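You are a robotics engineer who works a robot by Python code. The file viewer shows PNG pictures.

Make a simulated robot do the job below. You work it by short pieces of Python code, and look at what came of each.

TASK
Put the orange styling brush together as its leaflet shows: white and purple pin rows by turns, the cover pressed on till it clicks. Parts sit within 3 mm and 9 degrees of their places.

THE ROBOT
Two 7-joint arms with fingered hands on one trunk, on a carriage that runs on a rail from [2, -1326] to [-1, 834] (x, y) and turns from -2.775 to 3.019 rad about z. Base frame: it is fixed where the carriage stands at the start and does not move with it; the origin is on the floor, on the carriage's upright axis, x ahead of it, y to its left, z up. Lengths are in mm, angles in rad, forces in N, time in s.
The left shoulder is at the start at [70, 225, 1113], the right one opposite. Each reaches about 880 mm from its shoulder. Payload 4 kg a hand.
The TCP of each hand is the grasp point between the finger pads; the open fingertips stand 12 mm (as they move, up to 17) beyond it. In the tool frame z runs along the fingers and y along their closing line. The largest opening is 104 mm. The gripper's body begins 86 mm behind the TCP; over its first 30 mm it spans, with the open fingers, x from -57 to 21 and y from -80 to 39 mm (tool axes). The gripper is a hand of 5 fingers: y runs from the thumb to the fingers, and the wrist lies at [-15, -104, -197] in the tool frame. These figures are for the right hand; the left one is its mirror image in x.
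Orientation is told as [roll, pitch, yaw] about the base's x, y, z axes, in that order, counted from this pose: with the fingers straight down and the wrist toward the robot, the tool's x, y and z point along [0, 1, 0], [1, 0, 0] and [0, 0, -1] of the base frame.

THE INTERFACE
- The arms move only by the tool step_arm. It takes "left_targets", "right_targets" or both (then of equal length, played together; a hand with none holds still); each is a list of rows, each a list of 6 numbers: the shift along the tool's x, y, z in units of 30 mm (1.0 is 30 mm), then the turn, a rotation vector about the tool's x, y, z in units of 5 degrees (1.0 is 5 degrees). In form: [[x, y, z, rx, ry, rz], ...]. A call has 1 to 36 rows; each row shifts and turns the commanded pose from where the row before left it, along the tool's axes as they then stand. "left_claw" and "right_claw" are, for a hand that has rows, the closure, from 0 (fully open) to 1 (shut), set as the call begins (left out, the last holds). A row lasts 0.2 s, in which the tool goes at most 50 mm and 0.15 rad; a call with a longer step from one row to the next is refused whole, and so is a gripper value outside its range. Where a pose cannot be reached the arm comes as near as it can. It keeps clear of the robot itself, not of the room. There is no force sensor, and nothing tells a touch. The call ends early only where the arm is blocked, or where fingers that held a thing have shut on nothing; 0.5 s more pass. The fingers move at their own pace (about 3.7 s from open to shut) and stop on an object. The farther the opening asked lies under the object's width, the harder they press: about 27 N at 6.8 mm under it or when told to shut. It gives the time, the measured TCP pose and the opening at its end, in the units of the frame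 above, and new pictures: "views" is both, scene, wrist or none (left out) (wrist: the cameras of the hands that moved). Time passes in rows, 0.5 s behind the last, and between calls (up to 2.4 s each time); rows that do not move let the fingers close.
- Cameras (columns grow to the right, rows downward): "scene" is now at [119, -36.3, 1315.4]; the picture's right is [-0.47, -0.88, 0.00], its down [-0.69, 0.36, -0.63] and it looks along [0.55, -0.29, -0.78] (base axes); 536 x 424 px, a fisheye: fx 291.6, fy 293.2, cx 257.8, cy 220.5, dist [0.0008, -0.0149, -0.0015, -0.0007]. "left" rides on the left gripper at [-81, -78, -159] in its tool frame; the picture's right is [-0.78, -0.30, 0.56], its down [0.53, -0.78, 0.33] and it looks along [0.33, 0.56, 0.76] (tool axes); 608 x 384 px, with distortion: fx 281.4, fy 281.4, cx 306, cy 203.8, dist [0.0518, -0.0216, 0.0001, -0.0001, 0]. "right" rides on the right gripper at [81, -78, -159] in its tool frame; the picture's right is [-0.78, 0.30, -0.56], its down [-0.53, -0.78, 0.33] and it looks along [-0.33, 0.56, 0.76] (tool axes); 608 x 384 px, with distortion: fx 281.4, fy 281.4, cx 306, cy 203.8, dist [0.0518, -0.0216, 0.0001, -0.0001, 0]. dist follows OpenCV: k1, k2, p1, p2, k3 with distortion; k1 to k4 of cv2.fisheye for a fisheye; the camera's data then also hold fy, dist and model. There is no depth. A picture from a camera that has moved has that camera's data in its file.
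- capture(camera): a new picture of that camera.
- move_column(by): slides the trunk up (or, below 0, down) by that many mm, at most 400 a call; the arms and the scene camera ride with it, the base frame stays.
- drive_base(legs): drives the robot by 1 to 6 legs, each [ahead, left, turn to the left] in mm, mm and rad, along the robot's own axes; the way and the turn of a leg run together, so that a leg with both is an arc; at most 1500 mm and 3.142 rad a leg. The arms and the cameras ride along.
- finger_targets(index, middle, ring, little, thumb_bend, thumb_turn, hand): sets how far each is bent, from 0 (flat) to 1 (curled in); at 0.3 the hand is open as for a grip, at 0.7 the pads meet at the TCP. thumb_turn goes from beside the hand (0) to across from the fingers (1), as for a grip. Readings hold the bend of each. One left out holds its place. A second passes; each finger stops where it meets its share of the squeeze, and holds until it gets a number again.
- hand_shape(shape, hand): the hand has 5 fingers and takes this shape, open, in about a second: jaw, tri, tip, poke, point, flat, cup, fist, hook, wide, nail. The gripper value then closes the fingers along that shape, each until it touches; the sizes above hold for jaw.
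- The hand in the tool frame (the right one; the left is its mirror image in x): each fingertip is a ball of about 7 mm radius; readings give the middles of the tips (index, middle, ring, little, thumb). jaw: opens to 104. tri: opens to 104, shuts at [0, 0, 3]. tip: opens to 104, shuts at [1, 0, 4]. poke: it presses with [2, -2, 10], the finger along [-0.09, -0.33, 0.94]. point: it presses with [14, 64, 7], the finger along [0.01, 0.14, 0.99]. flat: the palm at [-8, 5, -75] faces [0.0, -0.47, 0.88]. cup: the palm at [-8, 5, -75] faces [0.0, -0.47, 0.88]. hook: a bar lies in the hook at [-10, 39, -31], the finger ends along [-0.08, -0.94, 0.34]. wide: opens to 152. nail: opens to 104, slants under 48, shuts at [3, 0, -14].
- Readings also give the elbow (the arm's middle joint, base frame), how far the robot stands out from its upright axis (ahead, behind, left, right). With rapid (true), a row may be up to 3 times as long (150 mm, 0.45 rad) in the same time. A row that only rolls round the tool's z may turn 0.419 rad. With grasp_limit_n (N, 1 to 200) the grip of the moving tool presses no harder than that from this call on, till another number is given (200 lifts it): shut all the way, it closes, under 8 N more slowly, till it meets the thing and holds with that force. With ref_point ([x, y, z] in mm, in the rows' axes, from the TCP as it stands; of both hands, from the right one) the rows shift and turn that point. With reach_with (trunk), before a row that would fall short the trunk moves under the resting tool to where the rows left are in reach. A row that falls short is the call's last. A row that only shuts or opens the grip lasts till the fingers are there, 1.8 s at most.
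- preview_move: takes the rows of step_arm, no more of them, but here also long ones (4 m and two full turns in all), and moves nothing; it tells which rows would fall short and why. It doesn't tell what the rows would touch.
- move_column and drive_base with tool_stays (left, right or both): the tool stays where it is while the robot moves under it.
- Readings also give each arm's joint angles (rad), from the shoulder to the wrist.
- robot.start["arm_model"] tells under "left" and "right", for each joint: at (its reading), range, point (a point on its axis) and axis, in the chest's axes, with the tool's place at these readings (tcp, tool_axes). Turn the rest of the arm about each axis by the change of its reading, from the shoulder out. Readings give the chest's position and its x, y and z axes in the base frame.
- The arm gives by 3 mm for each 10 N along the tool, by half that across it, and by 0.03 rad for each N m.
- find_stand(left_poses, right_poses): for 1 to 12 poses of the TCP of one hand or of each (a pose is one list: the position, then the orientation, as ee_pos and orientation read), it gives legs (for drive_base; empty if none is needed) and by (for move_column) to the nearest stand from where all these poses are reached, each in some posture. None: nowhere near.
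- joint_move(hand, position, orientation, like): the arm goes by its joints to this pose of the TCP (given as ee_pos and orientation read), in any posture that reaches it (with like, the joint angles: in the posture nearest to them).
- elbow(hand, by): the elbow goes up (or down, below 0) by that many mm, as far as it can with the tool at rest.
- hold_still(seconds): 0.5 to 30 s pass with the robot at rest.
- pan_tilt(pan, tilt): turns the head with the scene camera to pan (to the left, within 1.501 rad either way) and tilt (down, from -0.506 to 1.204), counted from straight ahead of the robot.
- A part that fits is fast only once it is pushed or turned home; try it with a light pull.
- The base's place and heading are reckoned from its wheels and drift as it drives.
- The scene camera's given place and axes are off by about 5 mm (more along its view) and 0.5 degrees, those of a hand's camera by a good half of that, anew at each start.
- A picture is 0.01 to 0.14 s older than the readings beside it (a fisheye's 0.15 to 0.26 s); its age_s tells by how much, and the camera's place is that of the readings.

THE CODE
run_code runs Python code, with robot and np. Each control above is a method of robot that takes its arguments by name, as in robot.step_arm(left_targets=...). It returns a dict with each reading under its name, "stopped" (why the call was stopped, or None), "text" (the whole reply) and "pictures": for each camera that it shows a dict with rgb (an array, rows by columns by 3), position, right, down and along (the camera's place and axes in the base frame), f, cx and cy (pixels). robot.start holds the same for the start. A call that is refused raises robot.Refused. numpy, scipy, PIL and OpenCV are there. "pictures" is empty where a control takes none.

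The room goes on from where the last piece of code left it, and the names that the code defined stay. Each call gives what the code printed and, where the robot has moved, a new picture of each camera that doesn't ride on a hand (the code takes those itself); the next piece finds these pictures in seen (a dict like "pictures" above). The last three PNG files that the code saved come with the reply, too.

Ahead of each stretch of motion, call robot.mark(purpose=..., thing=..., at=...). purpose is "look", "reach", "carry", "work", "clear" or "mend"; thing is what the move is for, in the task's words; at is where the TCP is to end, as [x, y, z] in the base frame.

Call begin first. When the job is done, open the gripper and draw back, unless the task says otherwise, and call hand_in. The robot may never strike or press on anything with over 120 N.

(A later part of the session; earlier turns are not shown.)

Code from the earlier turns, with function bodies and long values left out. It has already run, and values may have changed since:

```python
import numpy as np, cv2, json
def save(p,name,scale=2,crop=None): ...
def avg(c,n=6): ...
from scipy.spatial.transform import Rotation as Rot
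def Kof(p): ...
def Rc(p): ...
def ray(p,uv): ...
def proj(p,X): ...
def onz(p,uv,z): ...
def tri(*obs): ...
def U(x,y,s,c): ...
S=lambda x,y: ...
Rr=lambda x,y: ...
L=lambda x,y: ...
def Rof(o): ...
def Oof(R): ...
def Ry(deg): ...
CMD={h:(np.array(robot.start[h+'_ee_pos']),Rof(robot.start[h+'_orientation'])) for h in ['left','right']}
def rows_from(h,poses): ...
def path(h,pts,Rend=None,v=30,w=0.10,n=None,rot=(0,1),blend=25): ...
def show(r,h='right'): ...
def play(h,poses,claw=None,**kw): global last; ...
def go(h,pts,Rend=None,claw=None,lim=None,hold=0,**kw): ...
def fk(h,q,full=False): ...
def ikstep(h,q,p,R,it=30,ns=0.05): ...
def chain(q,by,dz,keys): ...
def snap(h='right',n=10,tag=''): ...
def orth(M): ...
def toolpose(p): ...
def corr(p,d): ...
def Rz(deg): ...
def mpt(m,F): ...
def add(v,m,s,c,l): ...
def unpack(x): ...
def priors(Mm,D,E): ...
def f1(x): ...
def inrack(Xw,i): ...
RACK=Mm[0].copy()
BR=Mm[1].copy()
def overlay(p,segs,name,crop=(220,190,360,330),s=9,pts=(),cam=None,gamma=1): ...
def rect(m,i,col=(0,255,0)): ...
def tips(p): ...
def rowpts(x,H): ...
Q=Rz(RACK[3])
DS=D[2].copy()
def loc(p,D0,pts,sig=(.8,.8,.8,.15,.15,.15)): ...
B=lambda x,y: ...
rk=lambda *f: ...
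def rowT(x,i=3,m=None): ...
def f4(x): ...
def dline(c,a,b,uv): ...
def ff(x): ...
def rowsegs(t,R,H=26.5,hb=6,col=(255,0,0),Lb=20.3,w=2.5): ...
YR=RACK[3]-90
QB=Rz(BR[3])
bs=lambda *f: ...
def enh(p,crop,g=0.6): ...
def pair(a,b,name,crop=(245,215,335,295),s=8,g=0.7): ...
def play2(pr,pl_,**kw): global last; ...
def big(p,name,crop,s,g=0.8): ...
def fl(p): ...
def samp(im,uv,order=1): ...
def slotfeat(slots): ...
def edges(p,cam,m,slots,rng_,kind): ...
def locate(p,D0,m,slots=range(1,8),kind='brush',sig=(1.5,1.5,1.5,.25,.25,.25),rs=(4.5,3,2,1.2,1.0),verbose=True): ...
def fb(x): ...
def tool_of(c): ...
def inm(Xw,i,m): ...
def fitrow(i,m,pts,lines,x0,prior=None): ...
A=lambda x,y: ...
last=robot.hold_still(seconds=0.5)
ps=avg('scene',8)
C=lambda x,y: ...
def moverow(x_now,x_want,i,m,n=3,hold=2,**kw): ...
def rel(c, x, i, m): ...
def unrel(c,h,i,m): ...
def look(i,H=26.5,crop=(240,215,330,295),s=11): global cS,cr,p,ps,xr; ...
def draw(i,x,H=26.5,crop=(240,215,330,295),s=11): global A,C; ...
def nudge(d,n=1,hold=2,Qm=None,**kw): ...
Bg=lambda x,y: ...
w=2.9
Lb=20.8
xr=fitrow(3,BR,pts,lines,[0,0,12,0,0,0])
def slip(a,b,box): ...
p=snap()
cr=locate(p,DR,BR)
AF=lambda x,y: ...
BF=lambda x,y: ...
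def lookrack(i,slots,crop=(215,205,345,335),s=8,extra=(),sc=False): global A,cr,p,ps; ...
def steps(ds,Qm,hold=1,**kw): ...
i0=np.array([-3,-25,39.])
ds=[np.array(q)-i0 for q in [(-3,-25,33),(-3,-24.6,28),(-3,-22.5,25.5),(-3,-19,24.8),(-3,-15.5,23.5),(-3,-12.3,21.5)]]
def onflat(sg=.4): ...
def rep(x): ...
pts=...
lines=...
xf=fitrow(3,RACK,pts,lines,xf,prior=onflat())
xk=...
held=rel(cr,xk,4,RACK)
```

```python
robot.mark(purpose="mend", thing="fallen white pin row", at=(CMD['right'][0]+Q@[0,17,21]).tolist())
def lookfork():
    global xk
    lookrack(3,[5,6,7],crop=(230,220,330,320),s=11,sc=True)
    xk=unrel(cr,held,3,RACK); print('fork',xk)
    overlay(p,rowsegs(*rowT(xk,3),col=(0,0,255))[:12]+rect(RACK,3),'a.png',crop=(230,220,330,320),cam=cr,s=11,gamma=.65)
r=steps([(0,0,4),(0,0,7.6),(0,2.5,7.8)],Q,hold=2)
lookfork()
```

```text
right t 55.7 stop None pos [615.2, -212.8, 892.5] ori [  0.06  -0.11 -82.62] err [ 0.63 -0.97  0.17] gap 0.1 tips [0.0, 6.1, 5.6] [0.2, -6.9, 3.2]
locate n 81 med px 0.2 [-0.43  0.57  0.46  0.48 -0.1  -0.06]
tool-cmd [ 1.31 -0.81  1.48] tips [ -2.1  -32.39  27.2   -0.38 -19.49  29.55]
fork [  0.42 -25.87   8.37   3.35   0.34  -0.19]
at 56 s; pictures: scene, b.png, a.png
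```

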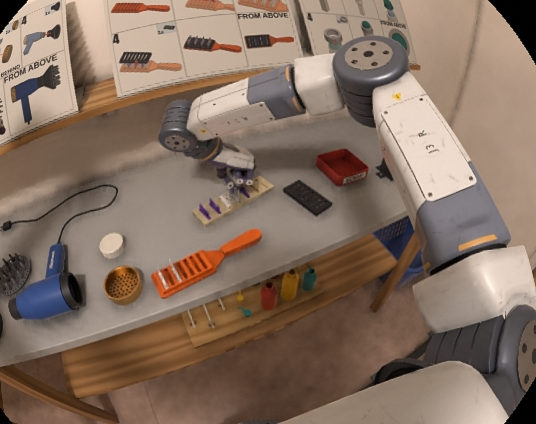

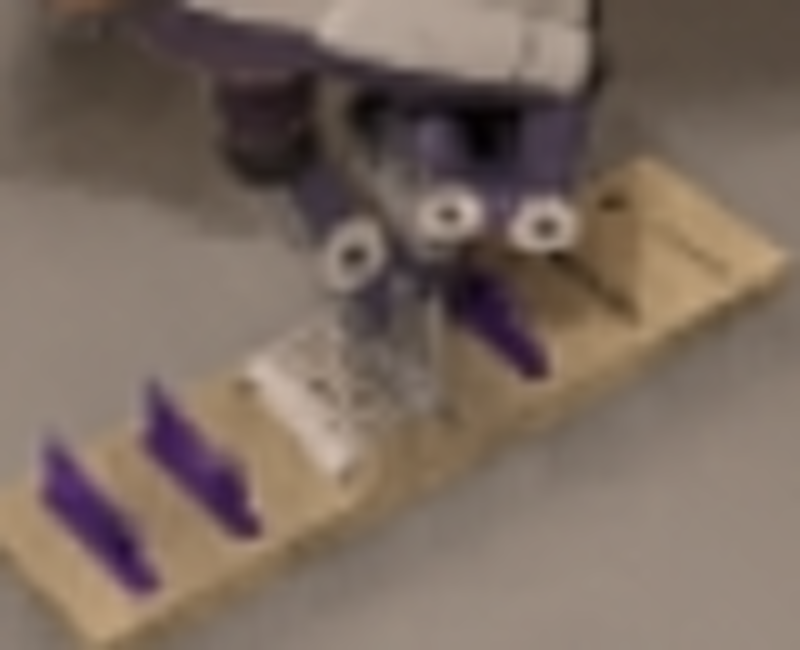

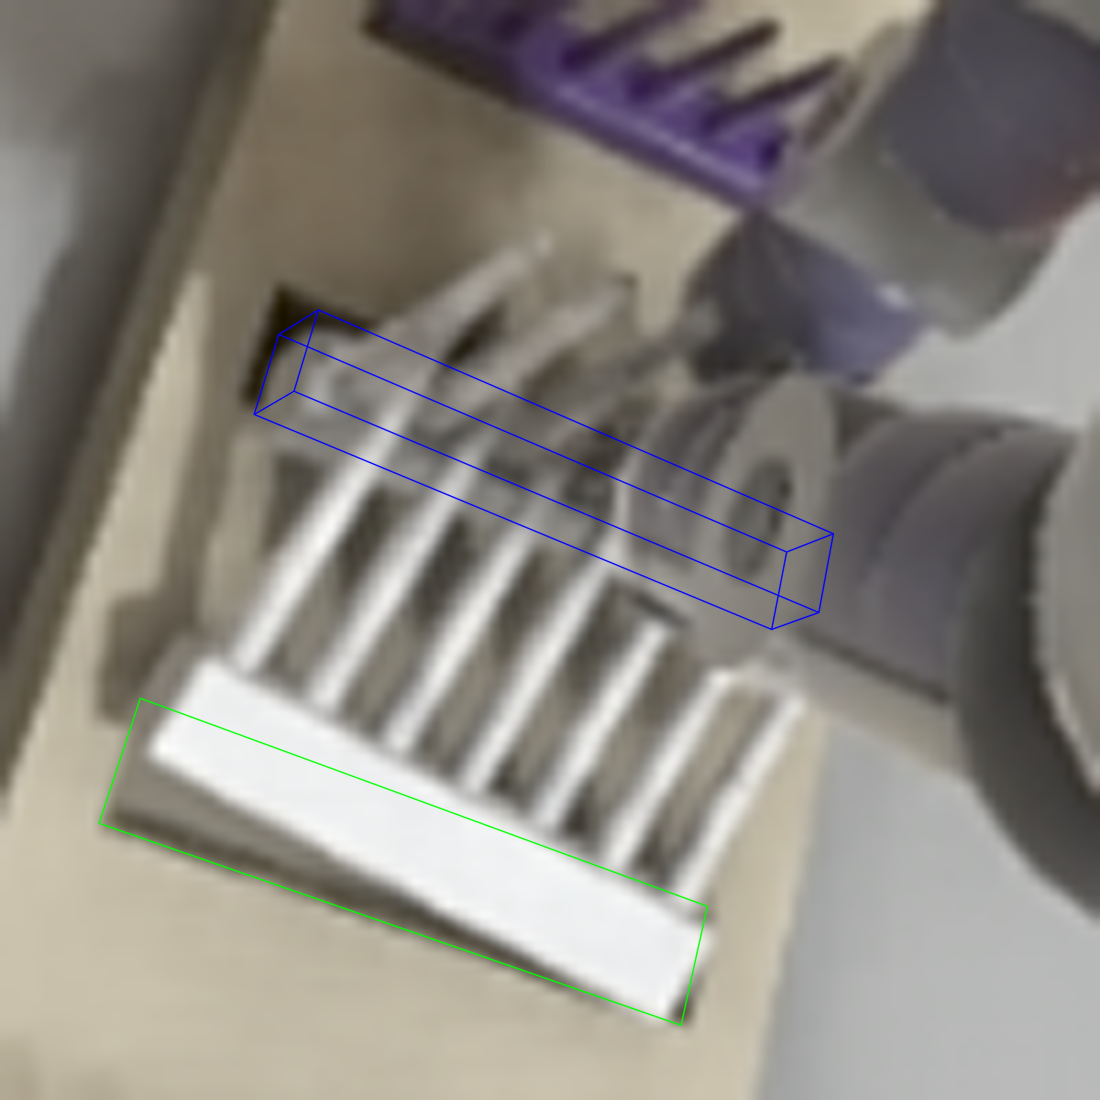

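```python
def support(x,t,R):
    tk,Rk=rowT(xk,3); e=[(R.T@(tk+Rk@[a,w,0]-t))[1] for a in(15,-15)]
    g=[(R.T@(rk(3,a,-1)-t))[1] for a in(.8,-.8)]
    return np.array([(max(e)+1.2)/1.0,(max(g)+w)/.4,x[4]/4])
cS=loc(ps,DS,[(rk(0,-1,-1),U(795,260,10,(195,160))),(rk(0,1,-1),U(650,155,10,(195,160)))],sig=(1.5,1.5,1.5,.2,.2,.2)); C=lambda x,y:U(x,y,10,(195,160))
pts=[(cr,(Lb,w,0),A(203,655),.5),(cr,(Lb,w,-6),A(147,750),.5),(cr,(-Lb,w,0),A(718,930),.5),(cr,(-Lb,w,-6),A(668,1022),.5),(cS,(Lb,1,-3),C(257,365),.7),(cS,(-Lb,1,-3),C(348,466),.7)]
lines=[(cr,(18-6*k,0,0),(18-6*k,0,26),A(*xy),.3) for k,xy in [(0,(248,655)),(0,(392,420)),(1,(323,697)),(1,(468,455)),(2,(400,738)),(2,(520,535)),(3,(474,778)),(3,(592,572)),(4,(548,817)),(4,(657,630)),(5,(620,855)),(5,(720,683)),(6,(690,892)),(6,(790,708))]]
xf=fitrow(3,RACK,pts,lines,xf,prior=support); rep(xf)
t,R=rowT(xf); tk,Rk=rowT(xk,3); print('fork edge in row frame',[R.T@(tk+Rk@[a,w,0]-t) for a in(15,-20)],'pocket edge',[R.T@(rk(3,a,-1)-t) for a in(1,-1)])
overlay(p,rowsegs(*rowT(xf))+rowsegs(*rowT(xk,3),col=(0,0,255))+rect(RACK,3),'a.png',crop=(230,220,330,320),cam=cr,s=9,gamma=.7)
```

```text
row [-0.14 -4.49  3.6  65.84 -2.27 -6.58] sd [0.21 0.27 0.42 1.9  0.67 0.67] 
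 res [ 1.3   1.14  1.59 -0.09  1.78  2.11  2.34  0.6   0.95  0.34  0.36  0.95  0.86  0.78  0.12 -0.29  0.33 -0.01  0.17 -0.73  0.4   0.45  0.47  0.79  0.37 -0.78
 -1.82  0.14 -0.57] 
 bottom ends [20.94 -1.41  1.95] [-19.76   3.28   0.33]
pivot edge [21.2  -2.63 -0.68] [-20.09   2.13  -2.33] tips [ 14.54 -30.52  15.14] [-21.2  -26.4   13.72]
fork edge in row frame [array([17.76, -3.02, 16.87]), array([-16.99,  -3.16,  21.07])] pocket edge [array([21.45, -2.8 , -4.63]), array([-21.6 ,  -3.27,   0.59])]
at 56 s; pictures: a.png
```

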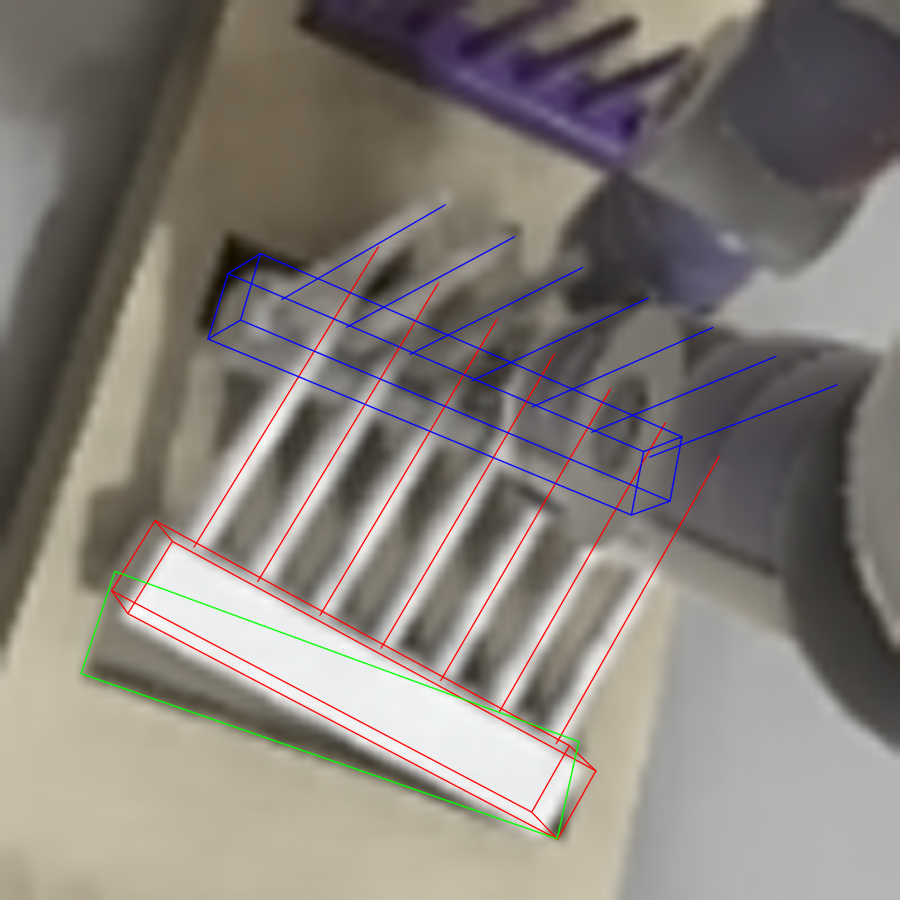

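```python
e0=np.array([0,-23,8.5])
r=steps([np.array(q)-e0 for q in [(1.5,-21.5,9.6),(2.8,-19.8,11.2),(3,-18,13.3),(3,-16.3,15)]],Q,hold=2)
lookfork()
```

```text
right t 57.0 stop None pos [616.0, -205.8, 899.3] ori [  0.06  -0.11 -82.62] err [ 0.19 -1.2   0.47] gap 0.1 tips [0.0, 6.1, 5.6] [0.2, -6.9, 3.2]
locate n 83 med px 0.2 [ 0.26  0.76  0.15  0.54 -0.01  0.02]
tool-cmd [ 1.49 -0.51  1.72] tips [  1.09 -25.4   33.96   2.81 -12.5   36.28]
fork [  3.62 -18.93  15.11   3.2    0.27  -0.19]
at 57 s; pictures: scene, b.png, a.png
```

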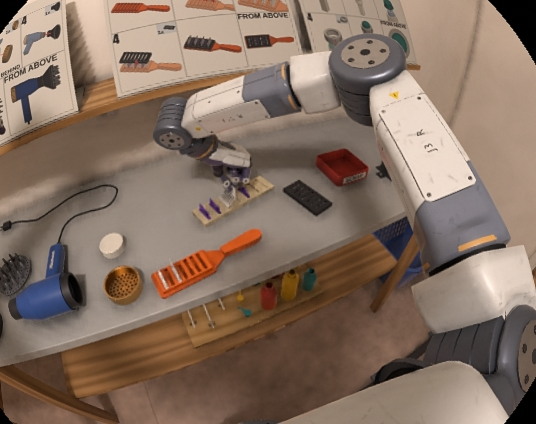

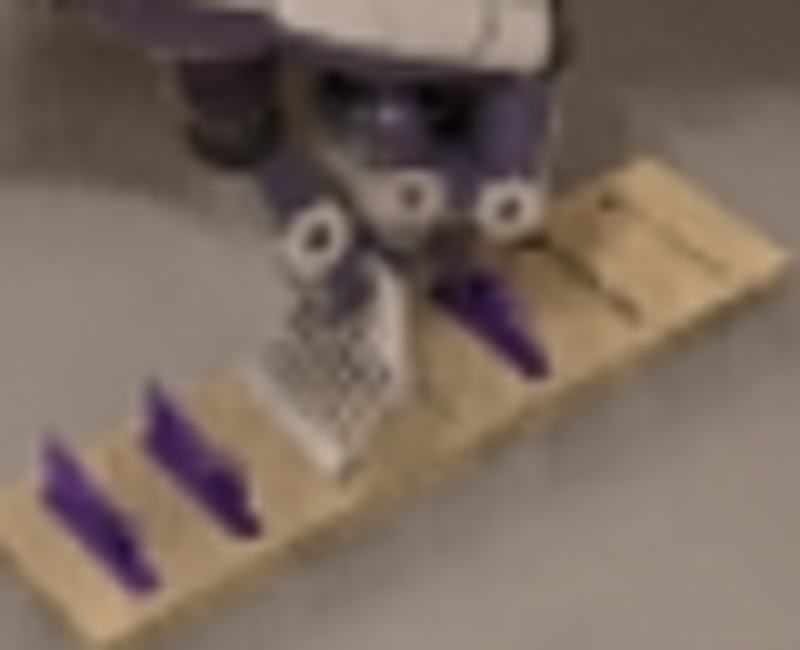

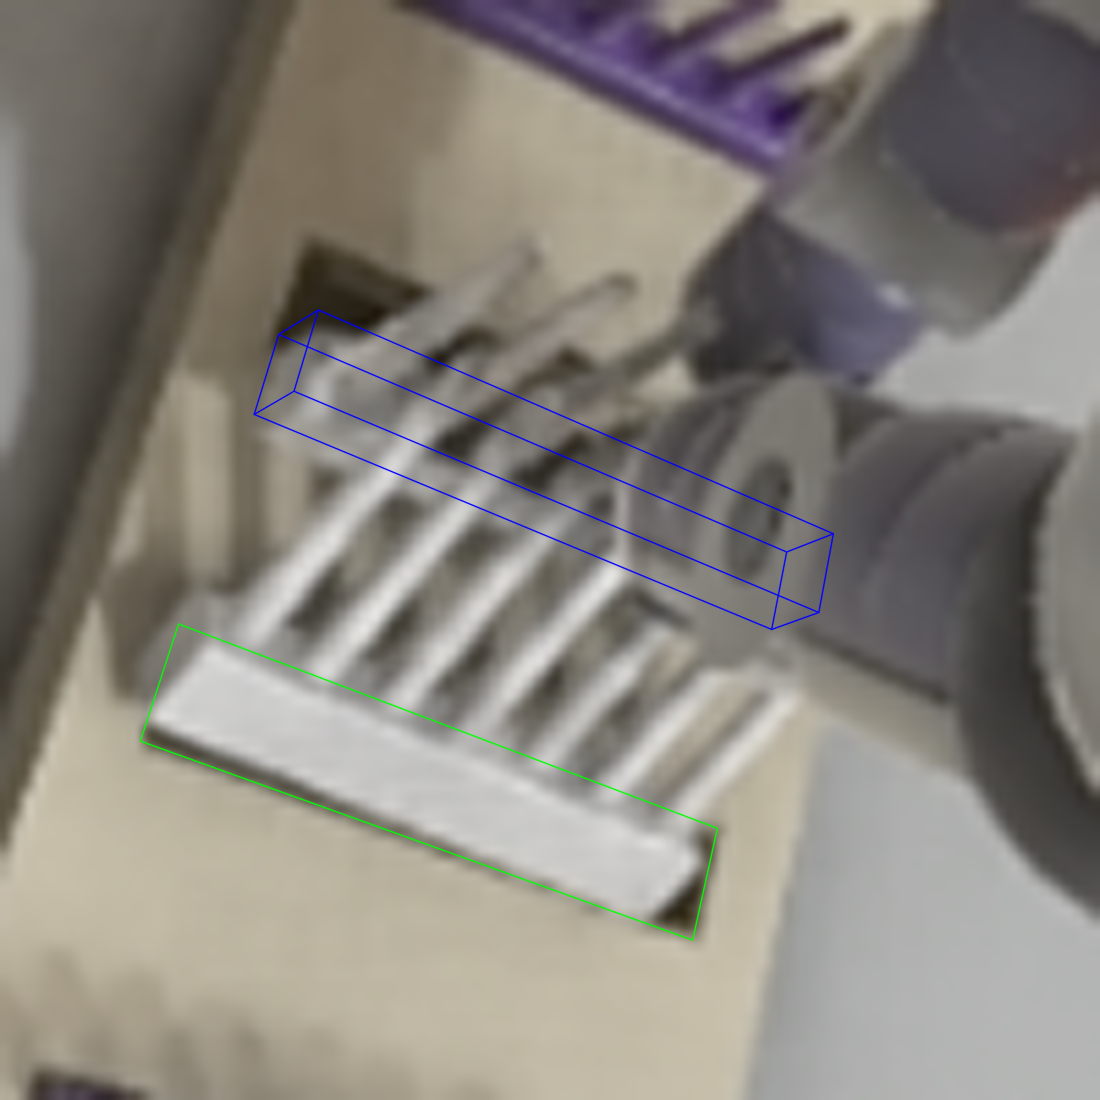

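```python
e0=np.array([3,-16,15.2])
r=steps([np.array(q)-e0 for q in [(2.4,-13.5,16.8),(2.3,-10.5,18.2),(2.3,-8,19),(2.3,-5.7,19.4),(2.3,-4,19.5)]],Q,hold=2)
lookfork()
```

```text
right t 58.5 stop None pos [613.2, -193.2, 904.3] ori [  0.06  -0.11 -82.62] err [ 1.05 -0.05  1.17] gap 0.1 tips [0.0, 6.1, 5.6] [0.2, -6.9, 3.2]
locate n 86 med px 0.2 [0.34 1.43 0.31 0.67 0.   0.04]
tool-cmd [ 0.99 -0.33  0.55] tips [ -0.12 -13.24  37.11   1.6   -0.33  39.39]
fork [ 2.39 -6.83 18.24  3.01  0.34 -0.2 ]
at 59 s; pictures: scene, b.png, a.png
```

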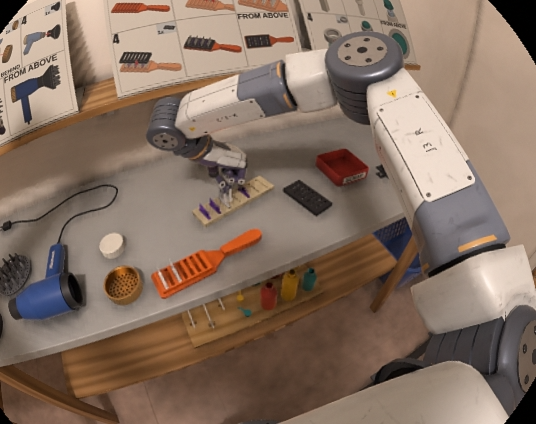

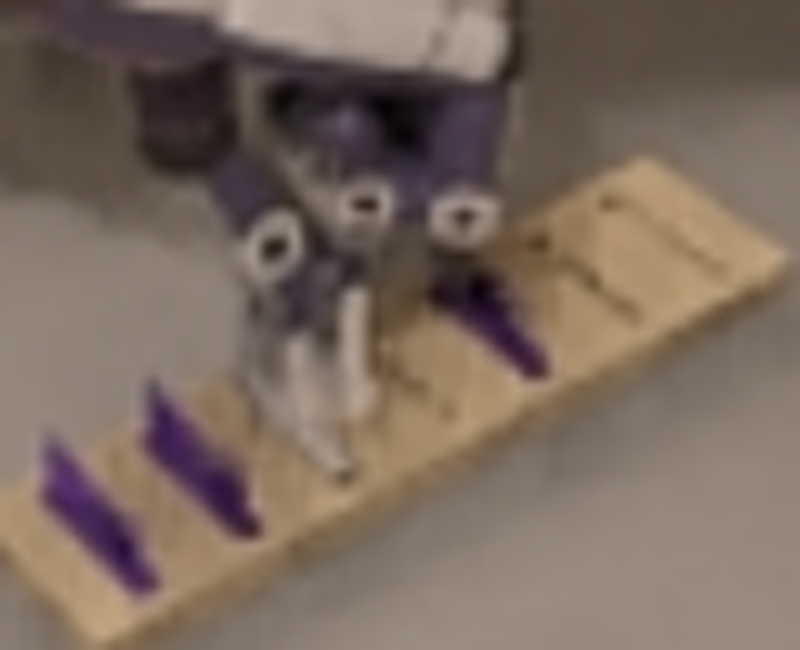

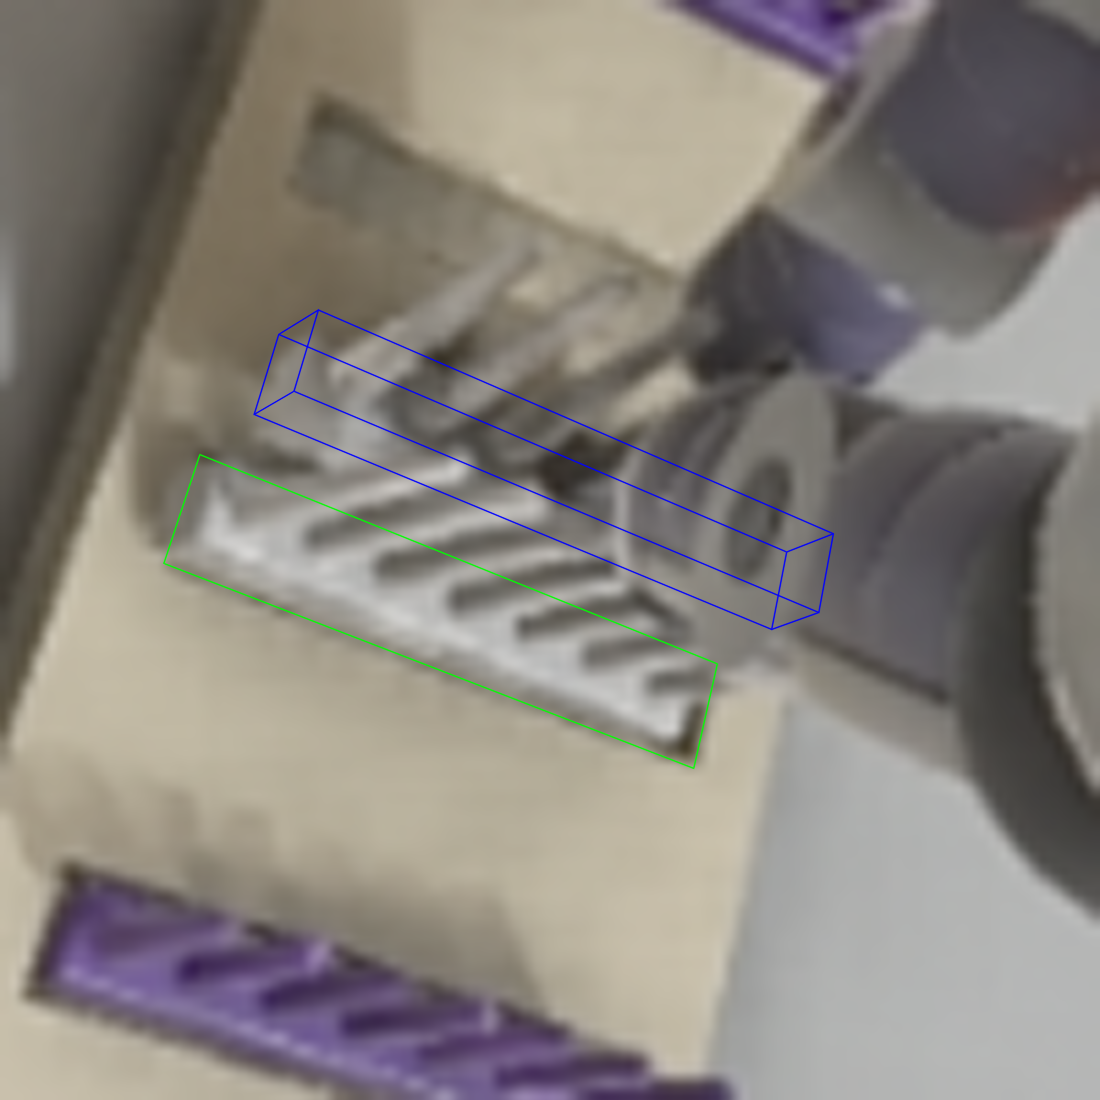

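```python
b=CMD['right'][0]; tgt=np.array([457.5,-2.5,897])+QB@[0,-56,0]
robot.mark(purpose="carry", thing="third white pin row", at=(tgt+[0,0,-12]).tolist())
Rt_=Rot.from_rotvec(QB@[np.radians(-3),0,0]).as_matrix()@Ry(-90)
r=go('right',[b+Q@[-4,-5,2],b+Q@[-70,-5,8],tgt+QB@[12,-22,10],tgt],Rt_,v=28,rot=(0.3,0.95),blend=18,hold=2)
look(5); big(p,'b.png',(245,230,325,285),16); print(last['right_fingertips'])
```

```text
right t 61.6 stop None pos [466.6, -58.2, 898.0] ori [  0.4   -2.81 -89.9 ] err [ 0.75 -0.33  1.  ] gap 0.1 tips [1.3, 6.1, 4.8] [-0.1, -7.2, 2.5]
locate n 111 med px 0.13 [-0.88 -1.01  0.17  0.1  -0.08 -0.07]
locate n 98 med px 0.2 [ 0.94  0.4  -1.21 -0.17  0.15 -0.1 ]
row if fixed in hand [ 1.11 -2.43  9.56  0.84  0.3  -1.91] bottom ends [21.57 -3.02  3.46] [-19.4   -1.65   3.67] tool-cmd [ 3.98 -0.66  1.25]
[[1.3, 6.1, 4.8], [-8.3, -4.2, -53.3], [-25.0, -6.6, -60.9], [-37.4, -7.1, -66.4], [-0.1, -7.2, 2.5]]
at 62 s; pictures: scene, a.png, b.png
```

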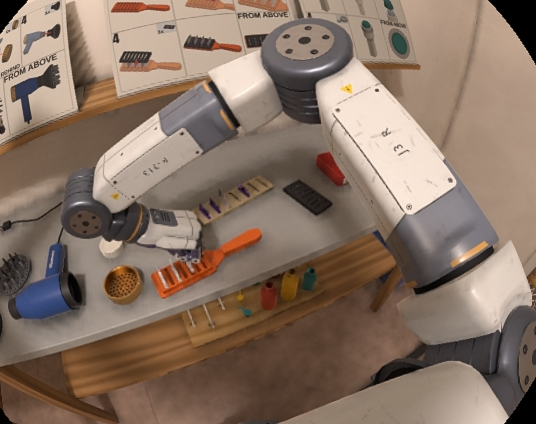

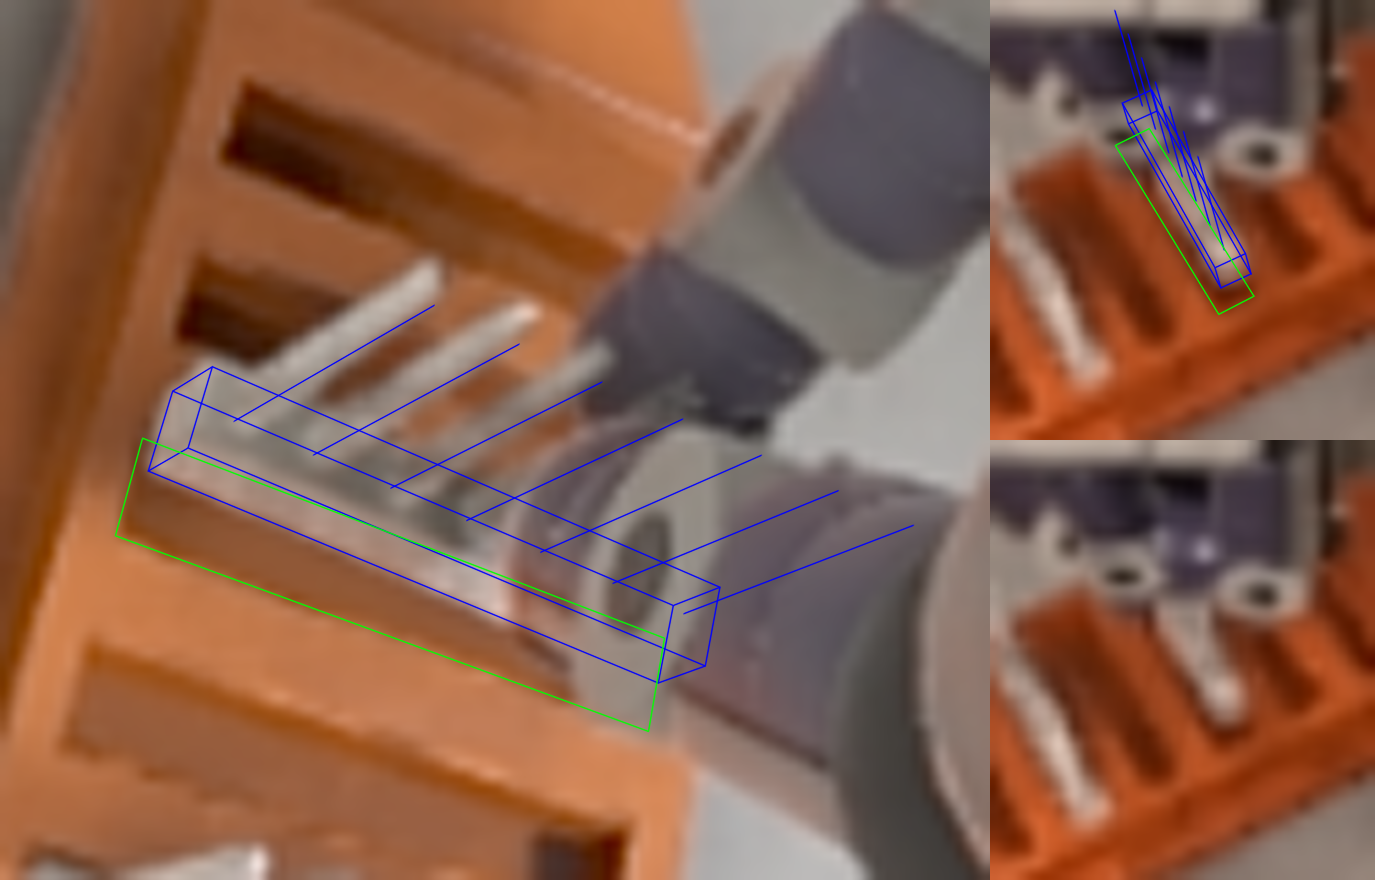

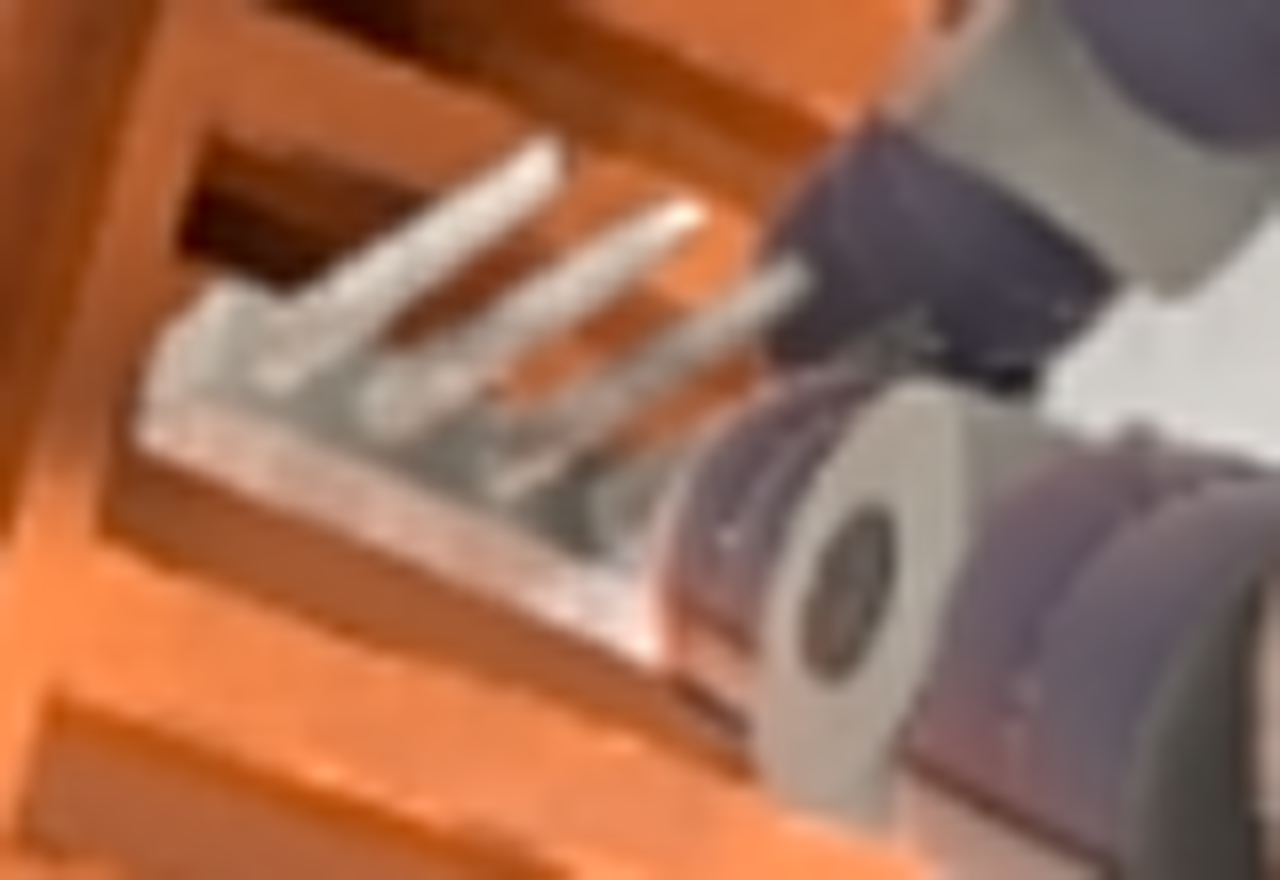

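```python
Lb=20.6
def pinchprior(x,t,R):
    tt,Rt=tool_of(cr); m=np.array(last['right_fingertips'])[[0,4]].mean(0)@Rt.T+tt
    return np.array([((R.T@(m-t))[1]-0.7)/.5])
pts=[(cr,(18-6*k,0,26.5),Bg(*xy),.3) for k,xy in [(0,(543,162)),(1,(682,218)),(2,(793,275)),(3,(922,330))]]
pts+=[(cr,(Lb,w,-6),Bg(128,438),.5),(cr,(Lb,-w,0),Bg(222,280),.6),(cS,(-Lb,0,-6),C(1236,718),.35)]
lines=[(cr,(20,w,-6),(-20,w,-6),Bg(*xy),.3) for xy in [(260,502),(620,660)]]
lines+=[(cr,(18,0,0),(18,0,26),Bg(350,315),.3),(cr,(12,0,0),(12,0,26),Bg(490,352),.3),(cr,(6,0,0),(6,0,26),Bg(620,400),.3)]
lines+=[(cS,(20,w,-6),(-20,w,-6),C(1180,665),.35),(cS,(-18,-1.3,0),(-18,-1.3,26),C(1221,635),.35)]
xr=fitrow(5,BR,pts,lines,xr,prior=pinchprior); held=rel(cr,xr,5,BR)
if np.abs(xr[3:]).max()<9 and 8<xr[2]<14:
    r=moverow(xr,[0,0.4,7.2,1,0,0],5,BR,n=2); look(5)
```

```text
row [ 1.18 -1.92 10.65  4.48  1.73 -2.73] sd [0.43 0.34 0.79 0.48 0.97 0.77] 
 res [ 1.97 -0.03 -1.    0.35  1.24  0.26 -0.85  0.33  1.23  1.81  0.73  1.51 -2.05  0.21 -0.35  0.94  0.76  0.59  1.39  0.01  1.27  2.46] 
 bottom ends [21.49 -2.42  4.05] [-19.45  -0.47   5.29]
right t 62.6 stop None pos [463.1, -56.1, 894.2] ori [  2.23  -6.19 -87.49] err [-0.36 -1.28  0.94] gap 0.1 tips [1.7, 6.0, 3.5] [-0.1, -7.2, 2.5]
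locate n 115 med px 0.13 [-1.39 -0.05  2.08 -0.03 -0.04 -0.2 ]
locate n 75 med px 0.2 [ 0.48  0.48 -0.37 -0.21  0.15 -0.01]
row if fixed in hand [-1.62 -0.31  7.03  1.02  0.36 -0.27] bottom ends [18.84 -0.3   0.9 ] [-22.16  -0.11   1.15] tool-cmd [ 2.6  -1.31  1.27]
at 63 s; pictures: scene, a.png
```

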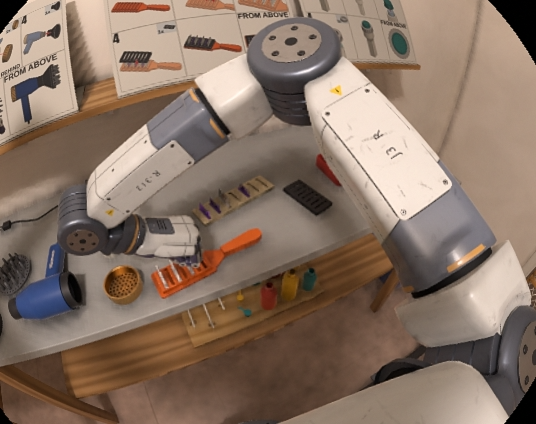

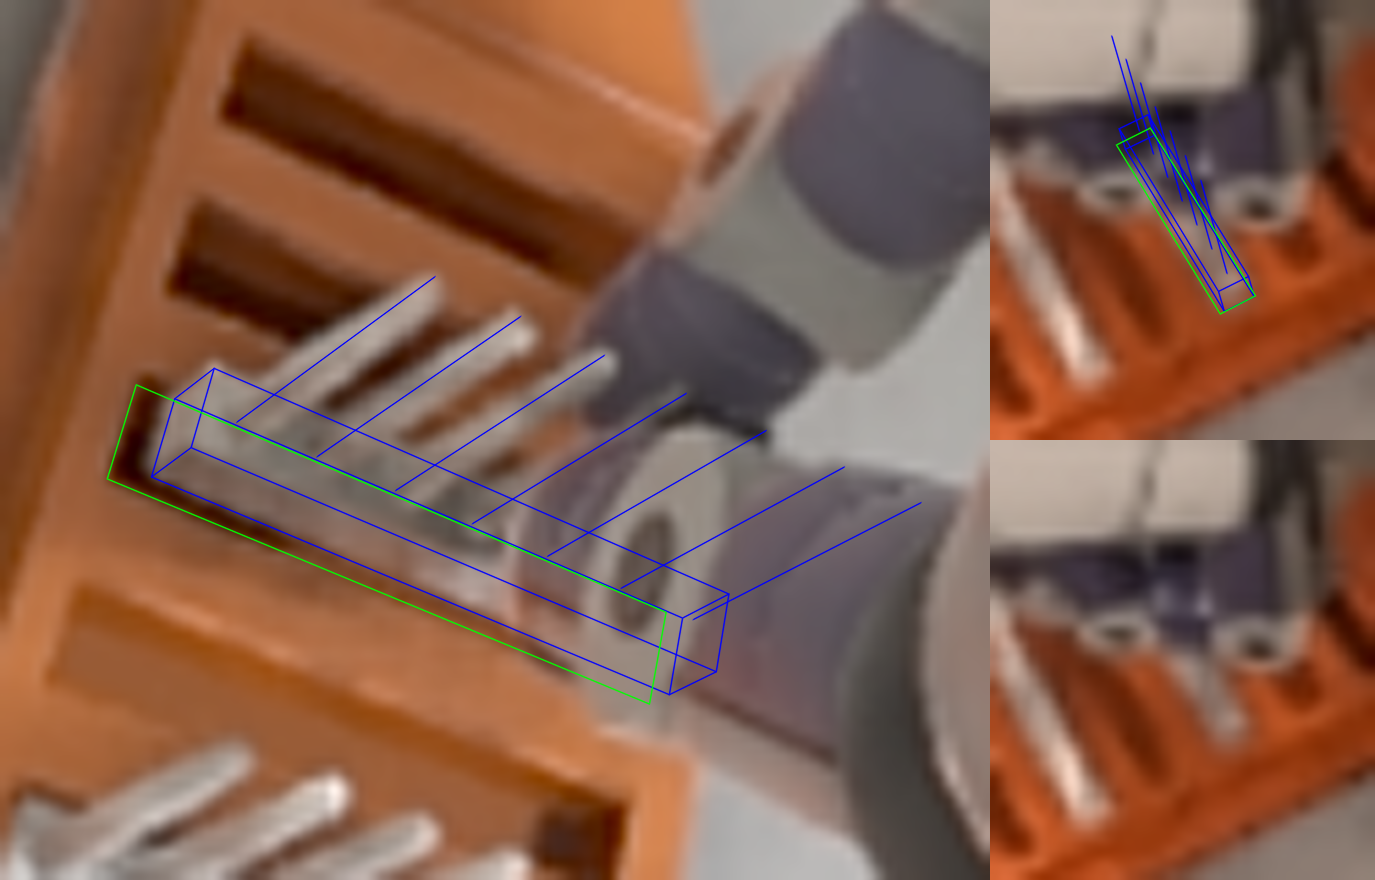

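```python
r=nudge([1.3,0.1,0]); look(5)
```

```text
right t 63.2 stop None pos [465.8, -54.6, 893.0] ori [  2.23  -6.19 -87.55] err [ 1.07 -0.07 -0.26] gap 0.1 tips [1.7, 6.0, 3.5] [-0.1, -7.2, 2.5]
locate n 113 med px 0.2 [-0.63 -0.98  0.88  0.15 -0.12 -0.07]
locate n 75 med px 0.11 [ 0.89  0.37 -0.51 -0.18  0.12 -0.1 ]
row if fixed in hand [ 0.    0.02  6.81  0.91  0.31 -0.25] bottom ends [20.47  0.02  0.7 ] [-20.53   0.2    0.92] tool-cmd [ 2.86 -1.    1.04]
at 63 s; pictures: scene, a.png
```

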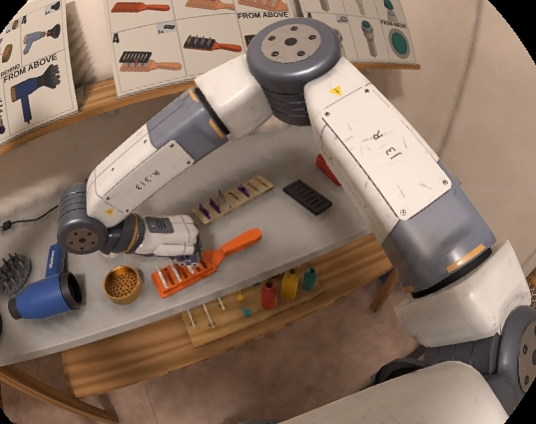

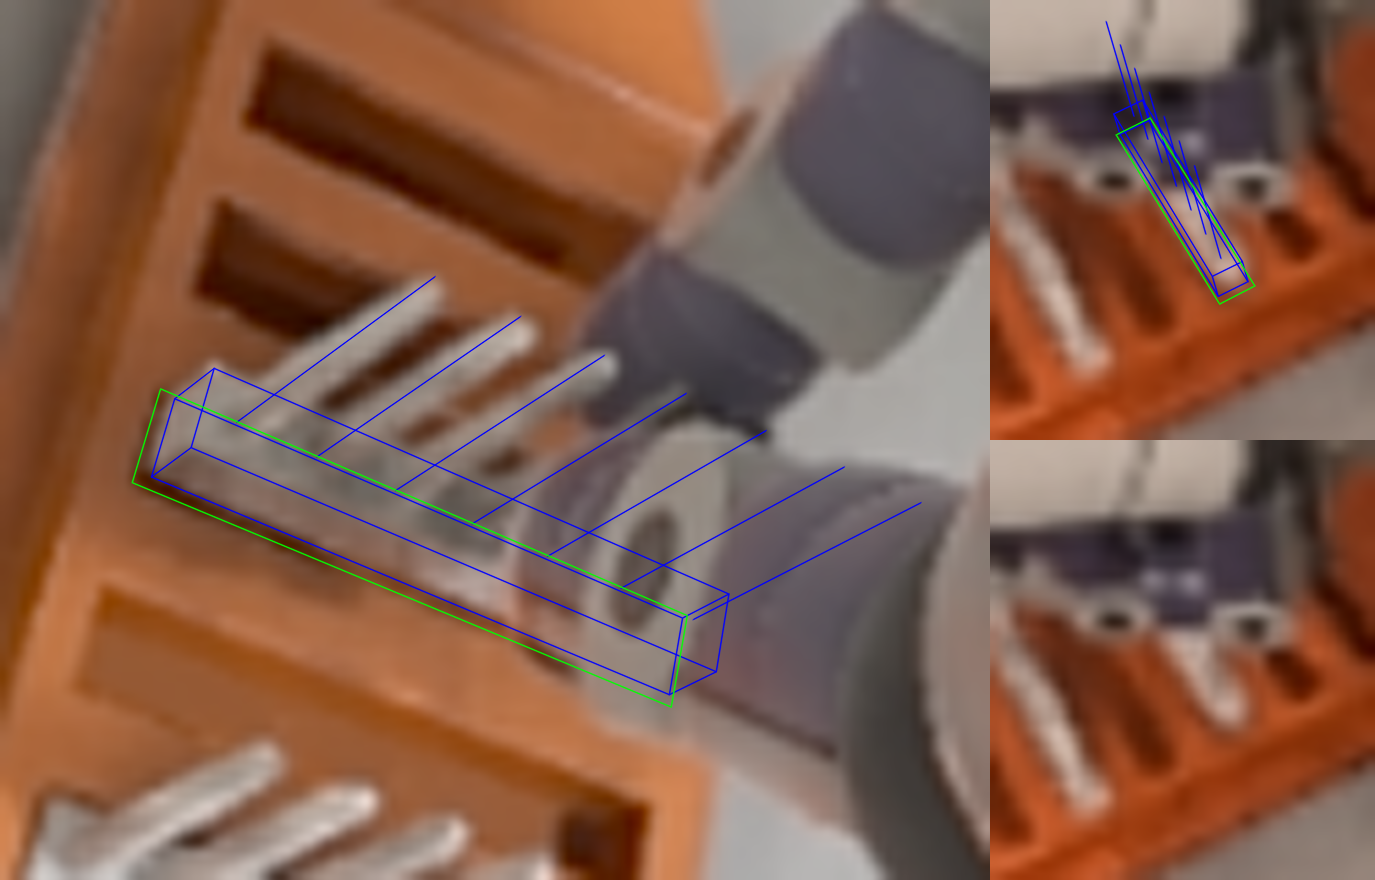

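```python
pp=p; z0=xr[2]
r=nudge([0,0,-3.8],n=2,hold=0); look(5); sl=slip(pp,p,(266,238,288,252)); print(sl)
if z0-xr[2]>3.0 and np.abs(sl).max()<.9:
    r=nudge([0,0,-(xr[2]+0.6)],n=2,hold=0); look(5); print(slip(pp,p,(266,238,288,252)))
```

```text
right t 63.9 stop None pos [465.8, -55.0, 891.3] ori [  2.18  -6.25 -87.49] err [ 1.07 -0.47  1.84] gap 0.1 tips [1.7, 6.0, 3.5] [-0.1, -7.2, 2.5]
locate n 97 med px 0.14 [-1.32 -2.11  0.66  0.03 -0.   -0.1 ]
locate n 72 med px 0.18 [ 1.13  0.3  -0.95 -0.15  0.11 -0.16]
row if fixed in hand [ 0.15  0.23  3.54  1.04  0.36 -0.36] bottom ends [20.61  0.21 -2.59] [-20.39   0.47  -2.32] tool-cmd [ 3.01 -0.81  1.59]
[ 0.55 -0.45]
right t 64.6 stop None pos [464.1, -55.0, 885.7] ori [  2.18  -6.25 -87.49] err [-0.63 -0.47  0.38] gap 0.1 tips [1.7, 6.0, 3.5] [-0.1, -7.2, 2.5]
locate n 96 med px 0.18 [-1.09 -2.02  0.65  0.08 -0.05 -0.07]
locate n 69 med px 0.11 [ 0.86  0.4   0.14 -0.2   0.1  -0.1 ]
row if fixed in hand [-0.13  0.25 -1.66  1.01  0.33 -0.23] bottom ends [20.34  0.27 -7.78] [-20.66   0.44  -7.55] tool-cmd [ 2.72 -0.83  0.52]
[ 0.55 -0.55]
at 65 s; pictures: scene, a.png
```

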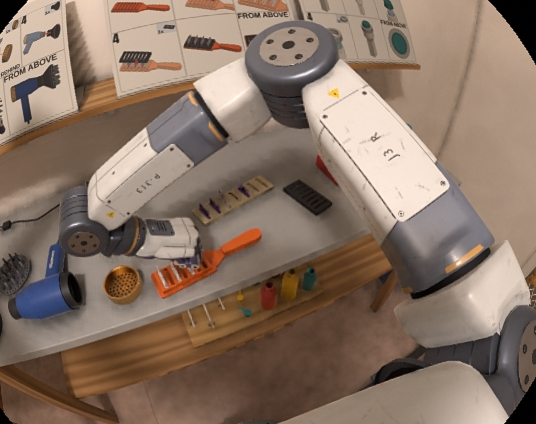

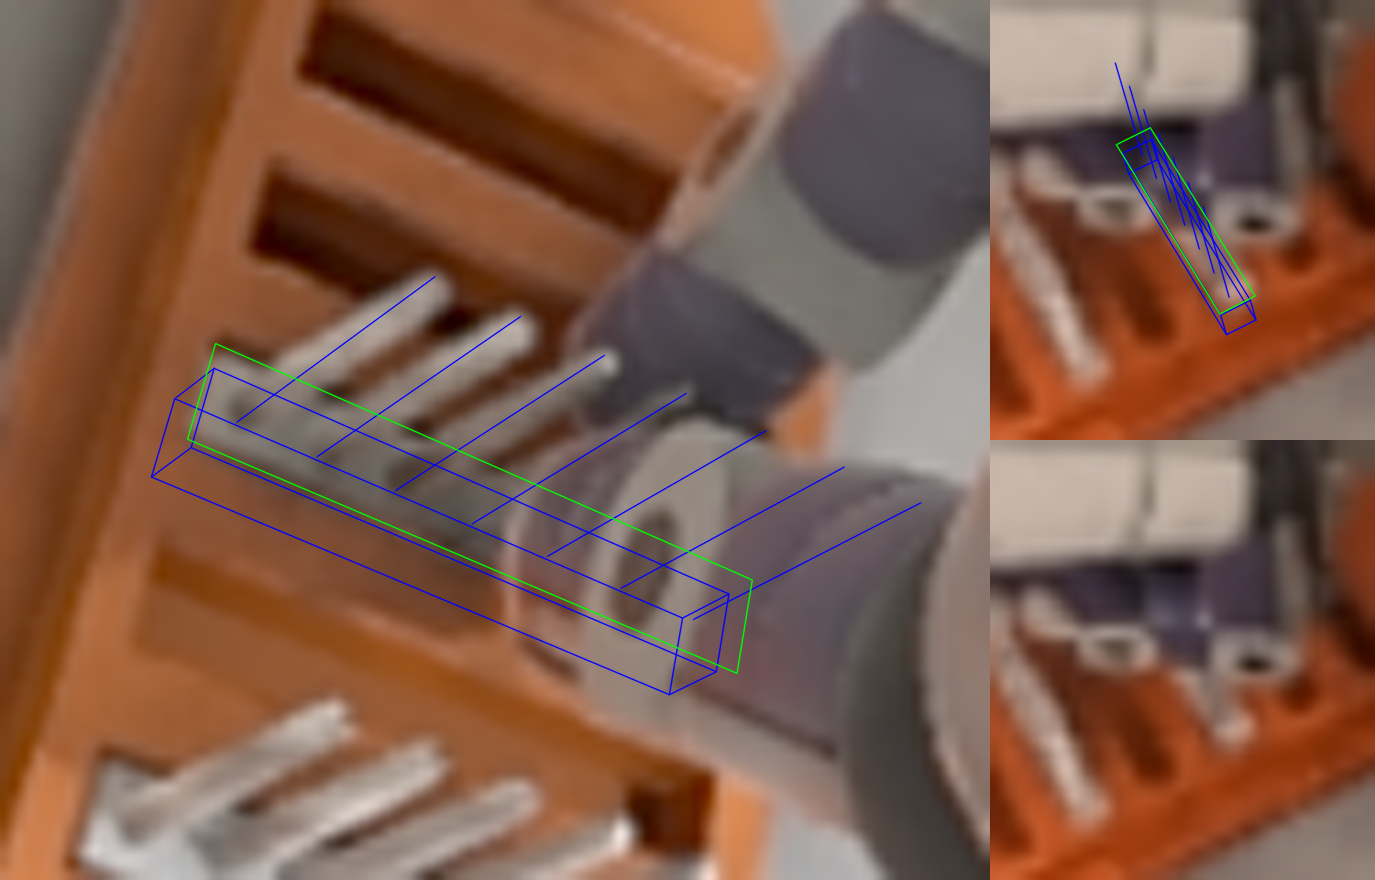

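```python
robot.mark(purpose="clear", thing="third white pin row", at=(CMD['right'][0]+[0,0,24]).tolist())
seat5=CMD['right']
r=play('right',[CMD['right']],claw=0.915)
p0=snap(); big(p0,'b.png',(235,215,345,325),6)
b=CMD['right'][0]; tgt=rk(3,0,0)+Q@[-2.5,0.3,41]
robot.mark(purpose="reach", thing="fourth white pin row", at=(tgt+[0,0,-20]).tolist())
r=go('right',[b+[0,0,30],(b+tgt)/2+[0,0,26],tgt],Ry(YR-7),v=28,blend=14,rot=(0.15,1),hold=1)
lookrack(3,[2,4,5,6,7],extra=rowsegs(*rowT(np.zeros(6)),col=(0,0,255)),s=7)
```

```text
right t 66.0 stop None pos [464.1, -55.0, 885.9] ori [  2.18  -6.25 -87.49] err [-0.63 -0.47  0.58] gap 7.2 tips [0.9, 11.9, 4.1] [0.1, -12.6, 2.9]
right t 68.7 stop None pos [608.7, -187.2, 902.0] ori [  0.    -0.29 -82.79] err [ 0.35 -0.4  -0.03] gap 7.2 tips [0.9, 11.9, 4.1] [0.1, -12.6, 2.9]
locate n 134 med px 0.21 [ 0.09  0.68  0.69  0.36 -0.02  0.08]
tool-cmd [ 0.4  -0.95  1.18] tips [ -2.66 -12.61  38.18  -0.45  11.81  39.17]
at 69 s; pictures: scene, b.png, a.png
```

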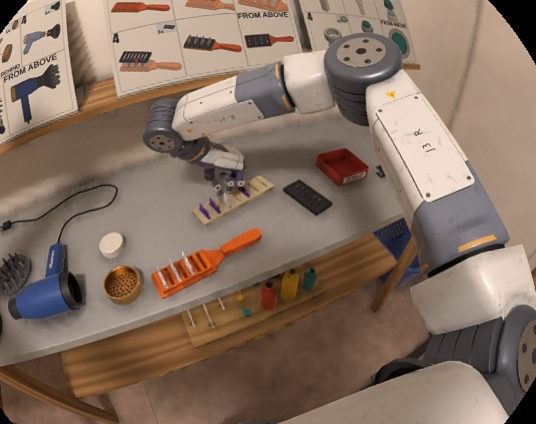

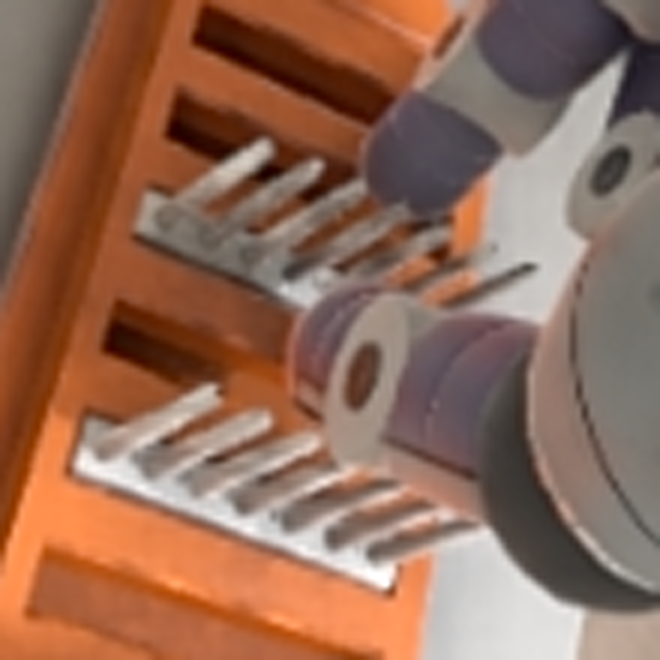

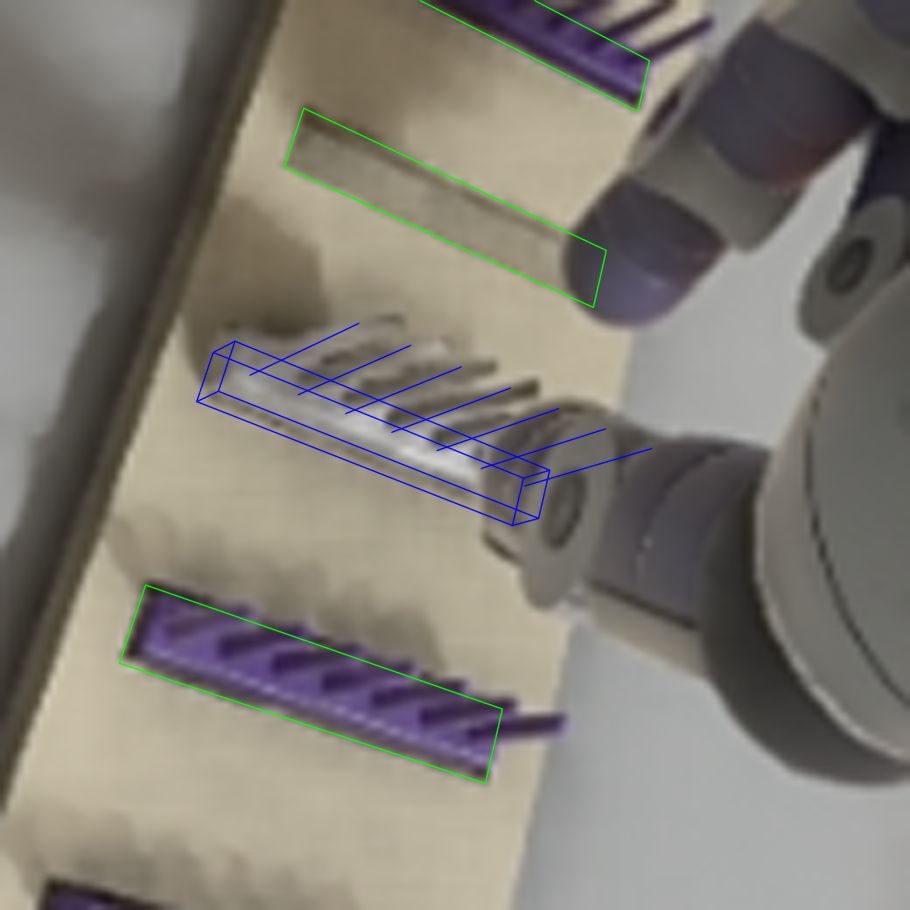

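```python
big(p,'b.png',(235,240,315,295),16,g=1)
ps=avg('scene',6); save(ps,'c.png',10,crop=(140,180,260,300))
```

```text
at 69 s; pictures: b.png, c.png
```

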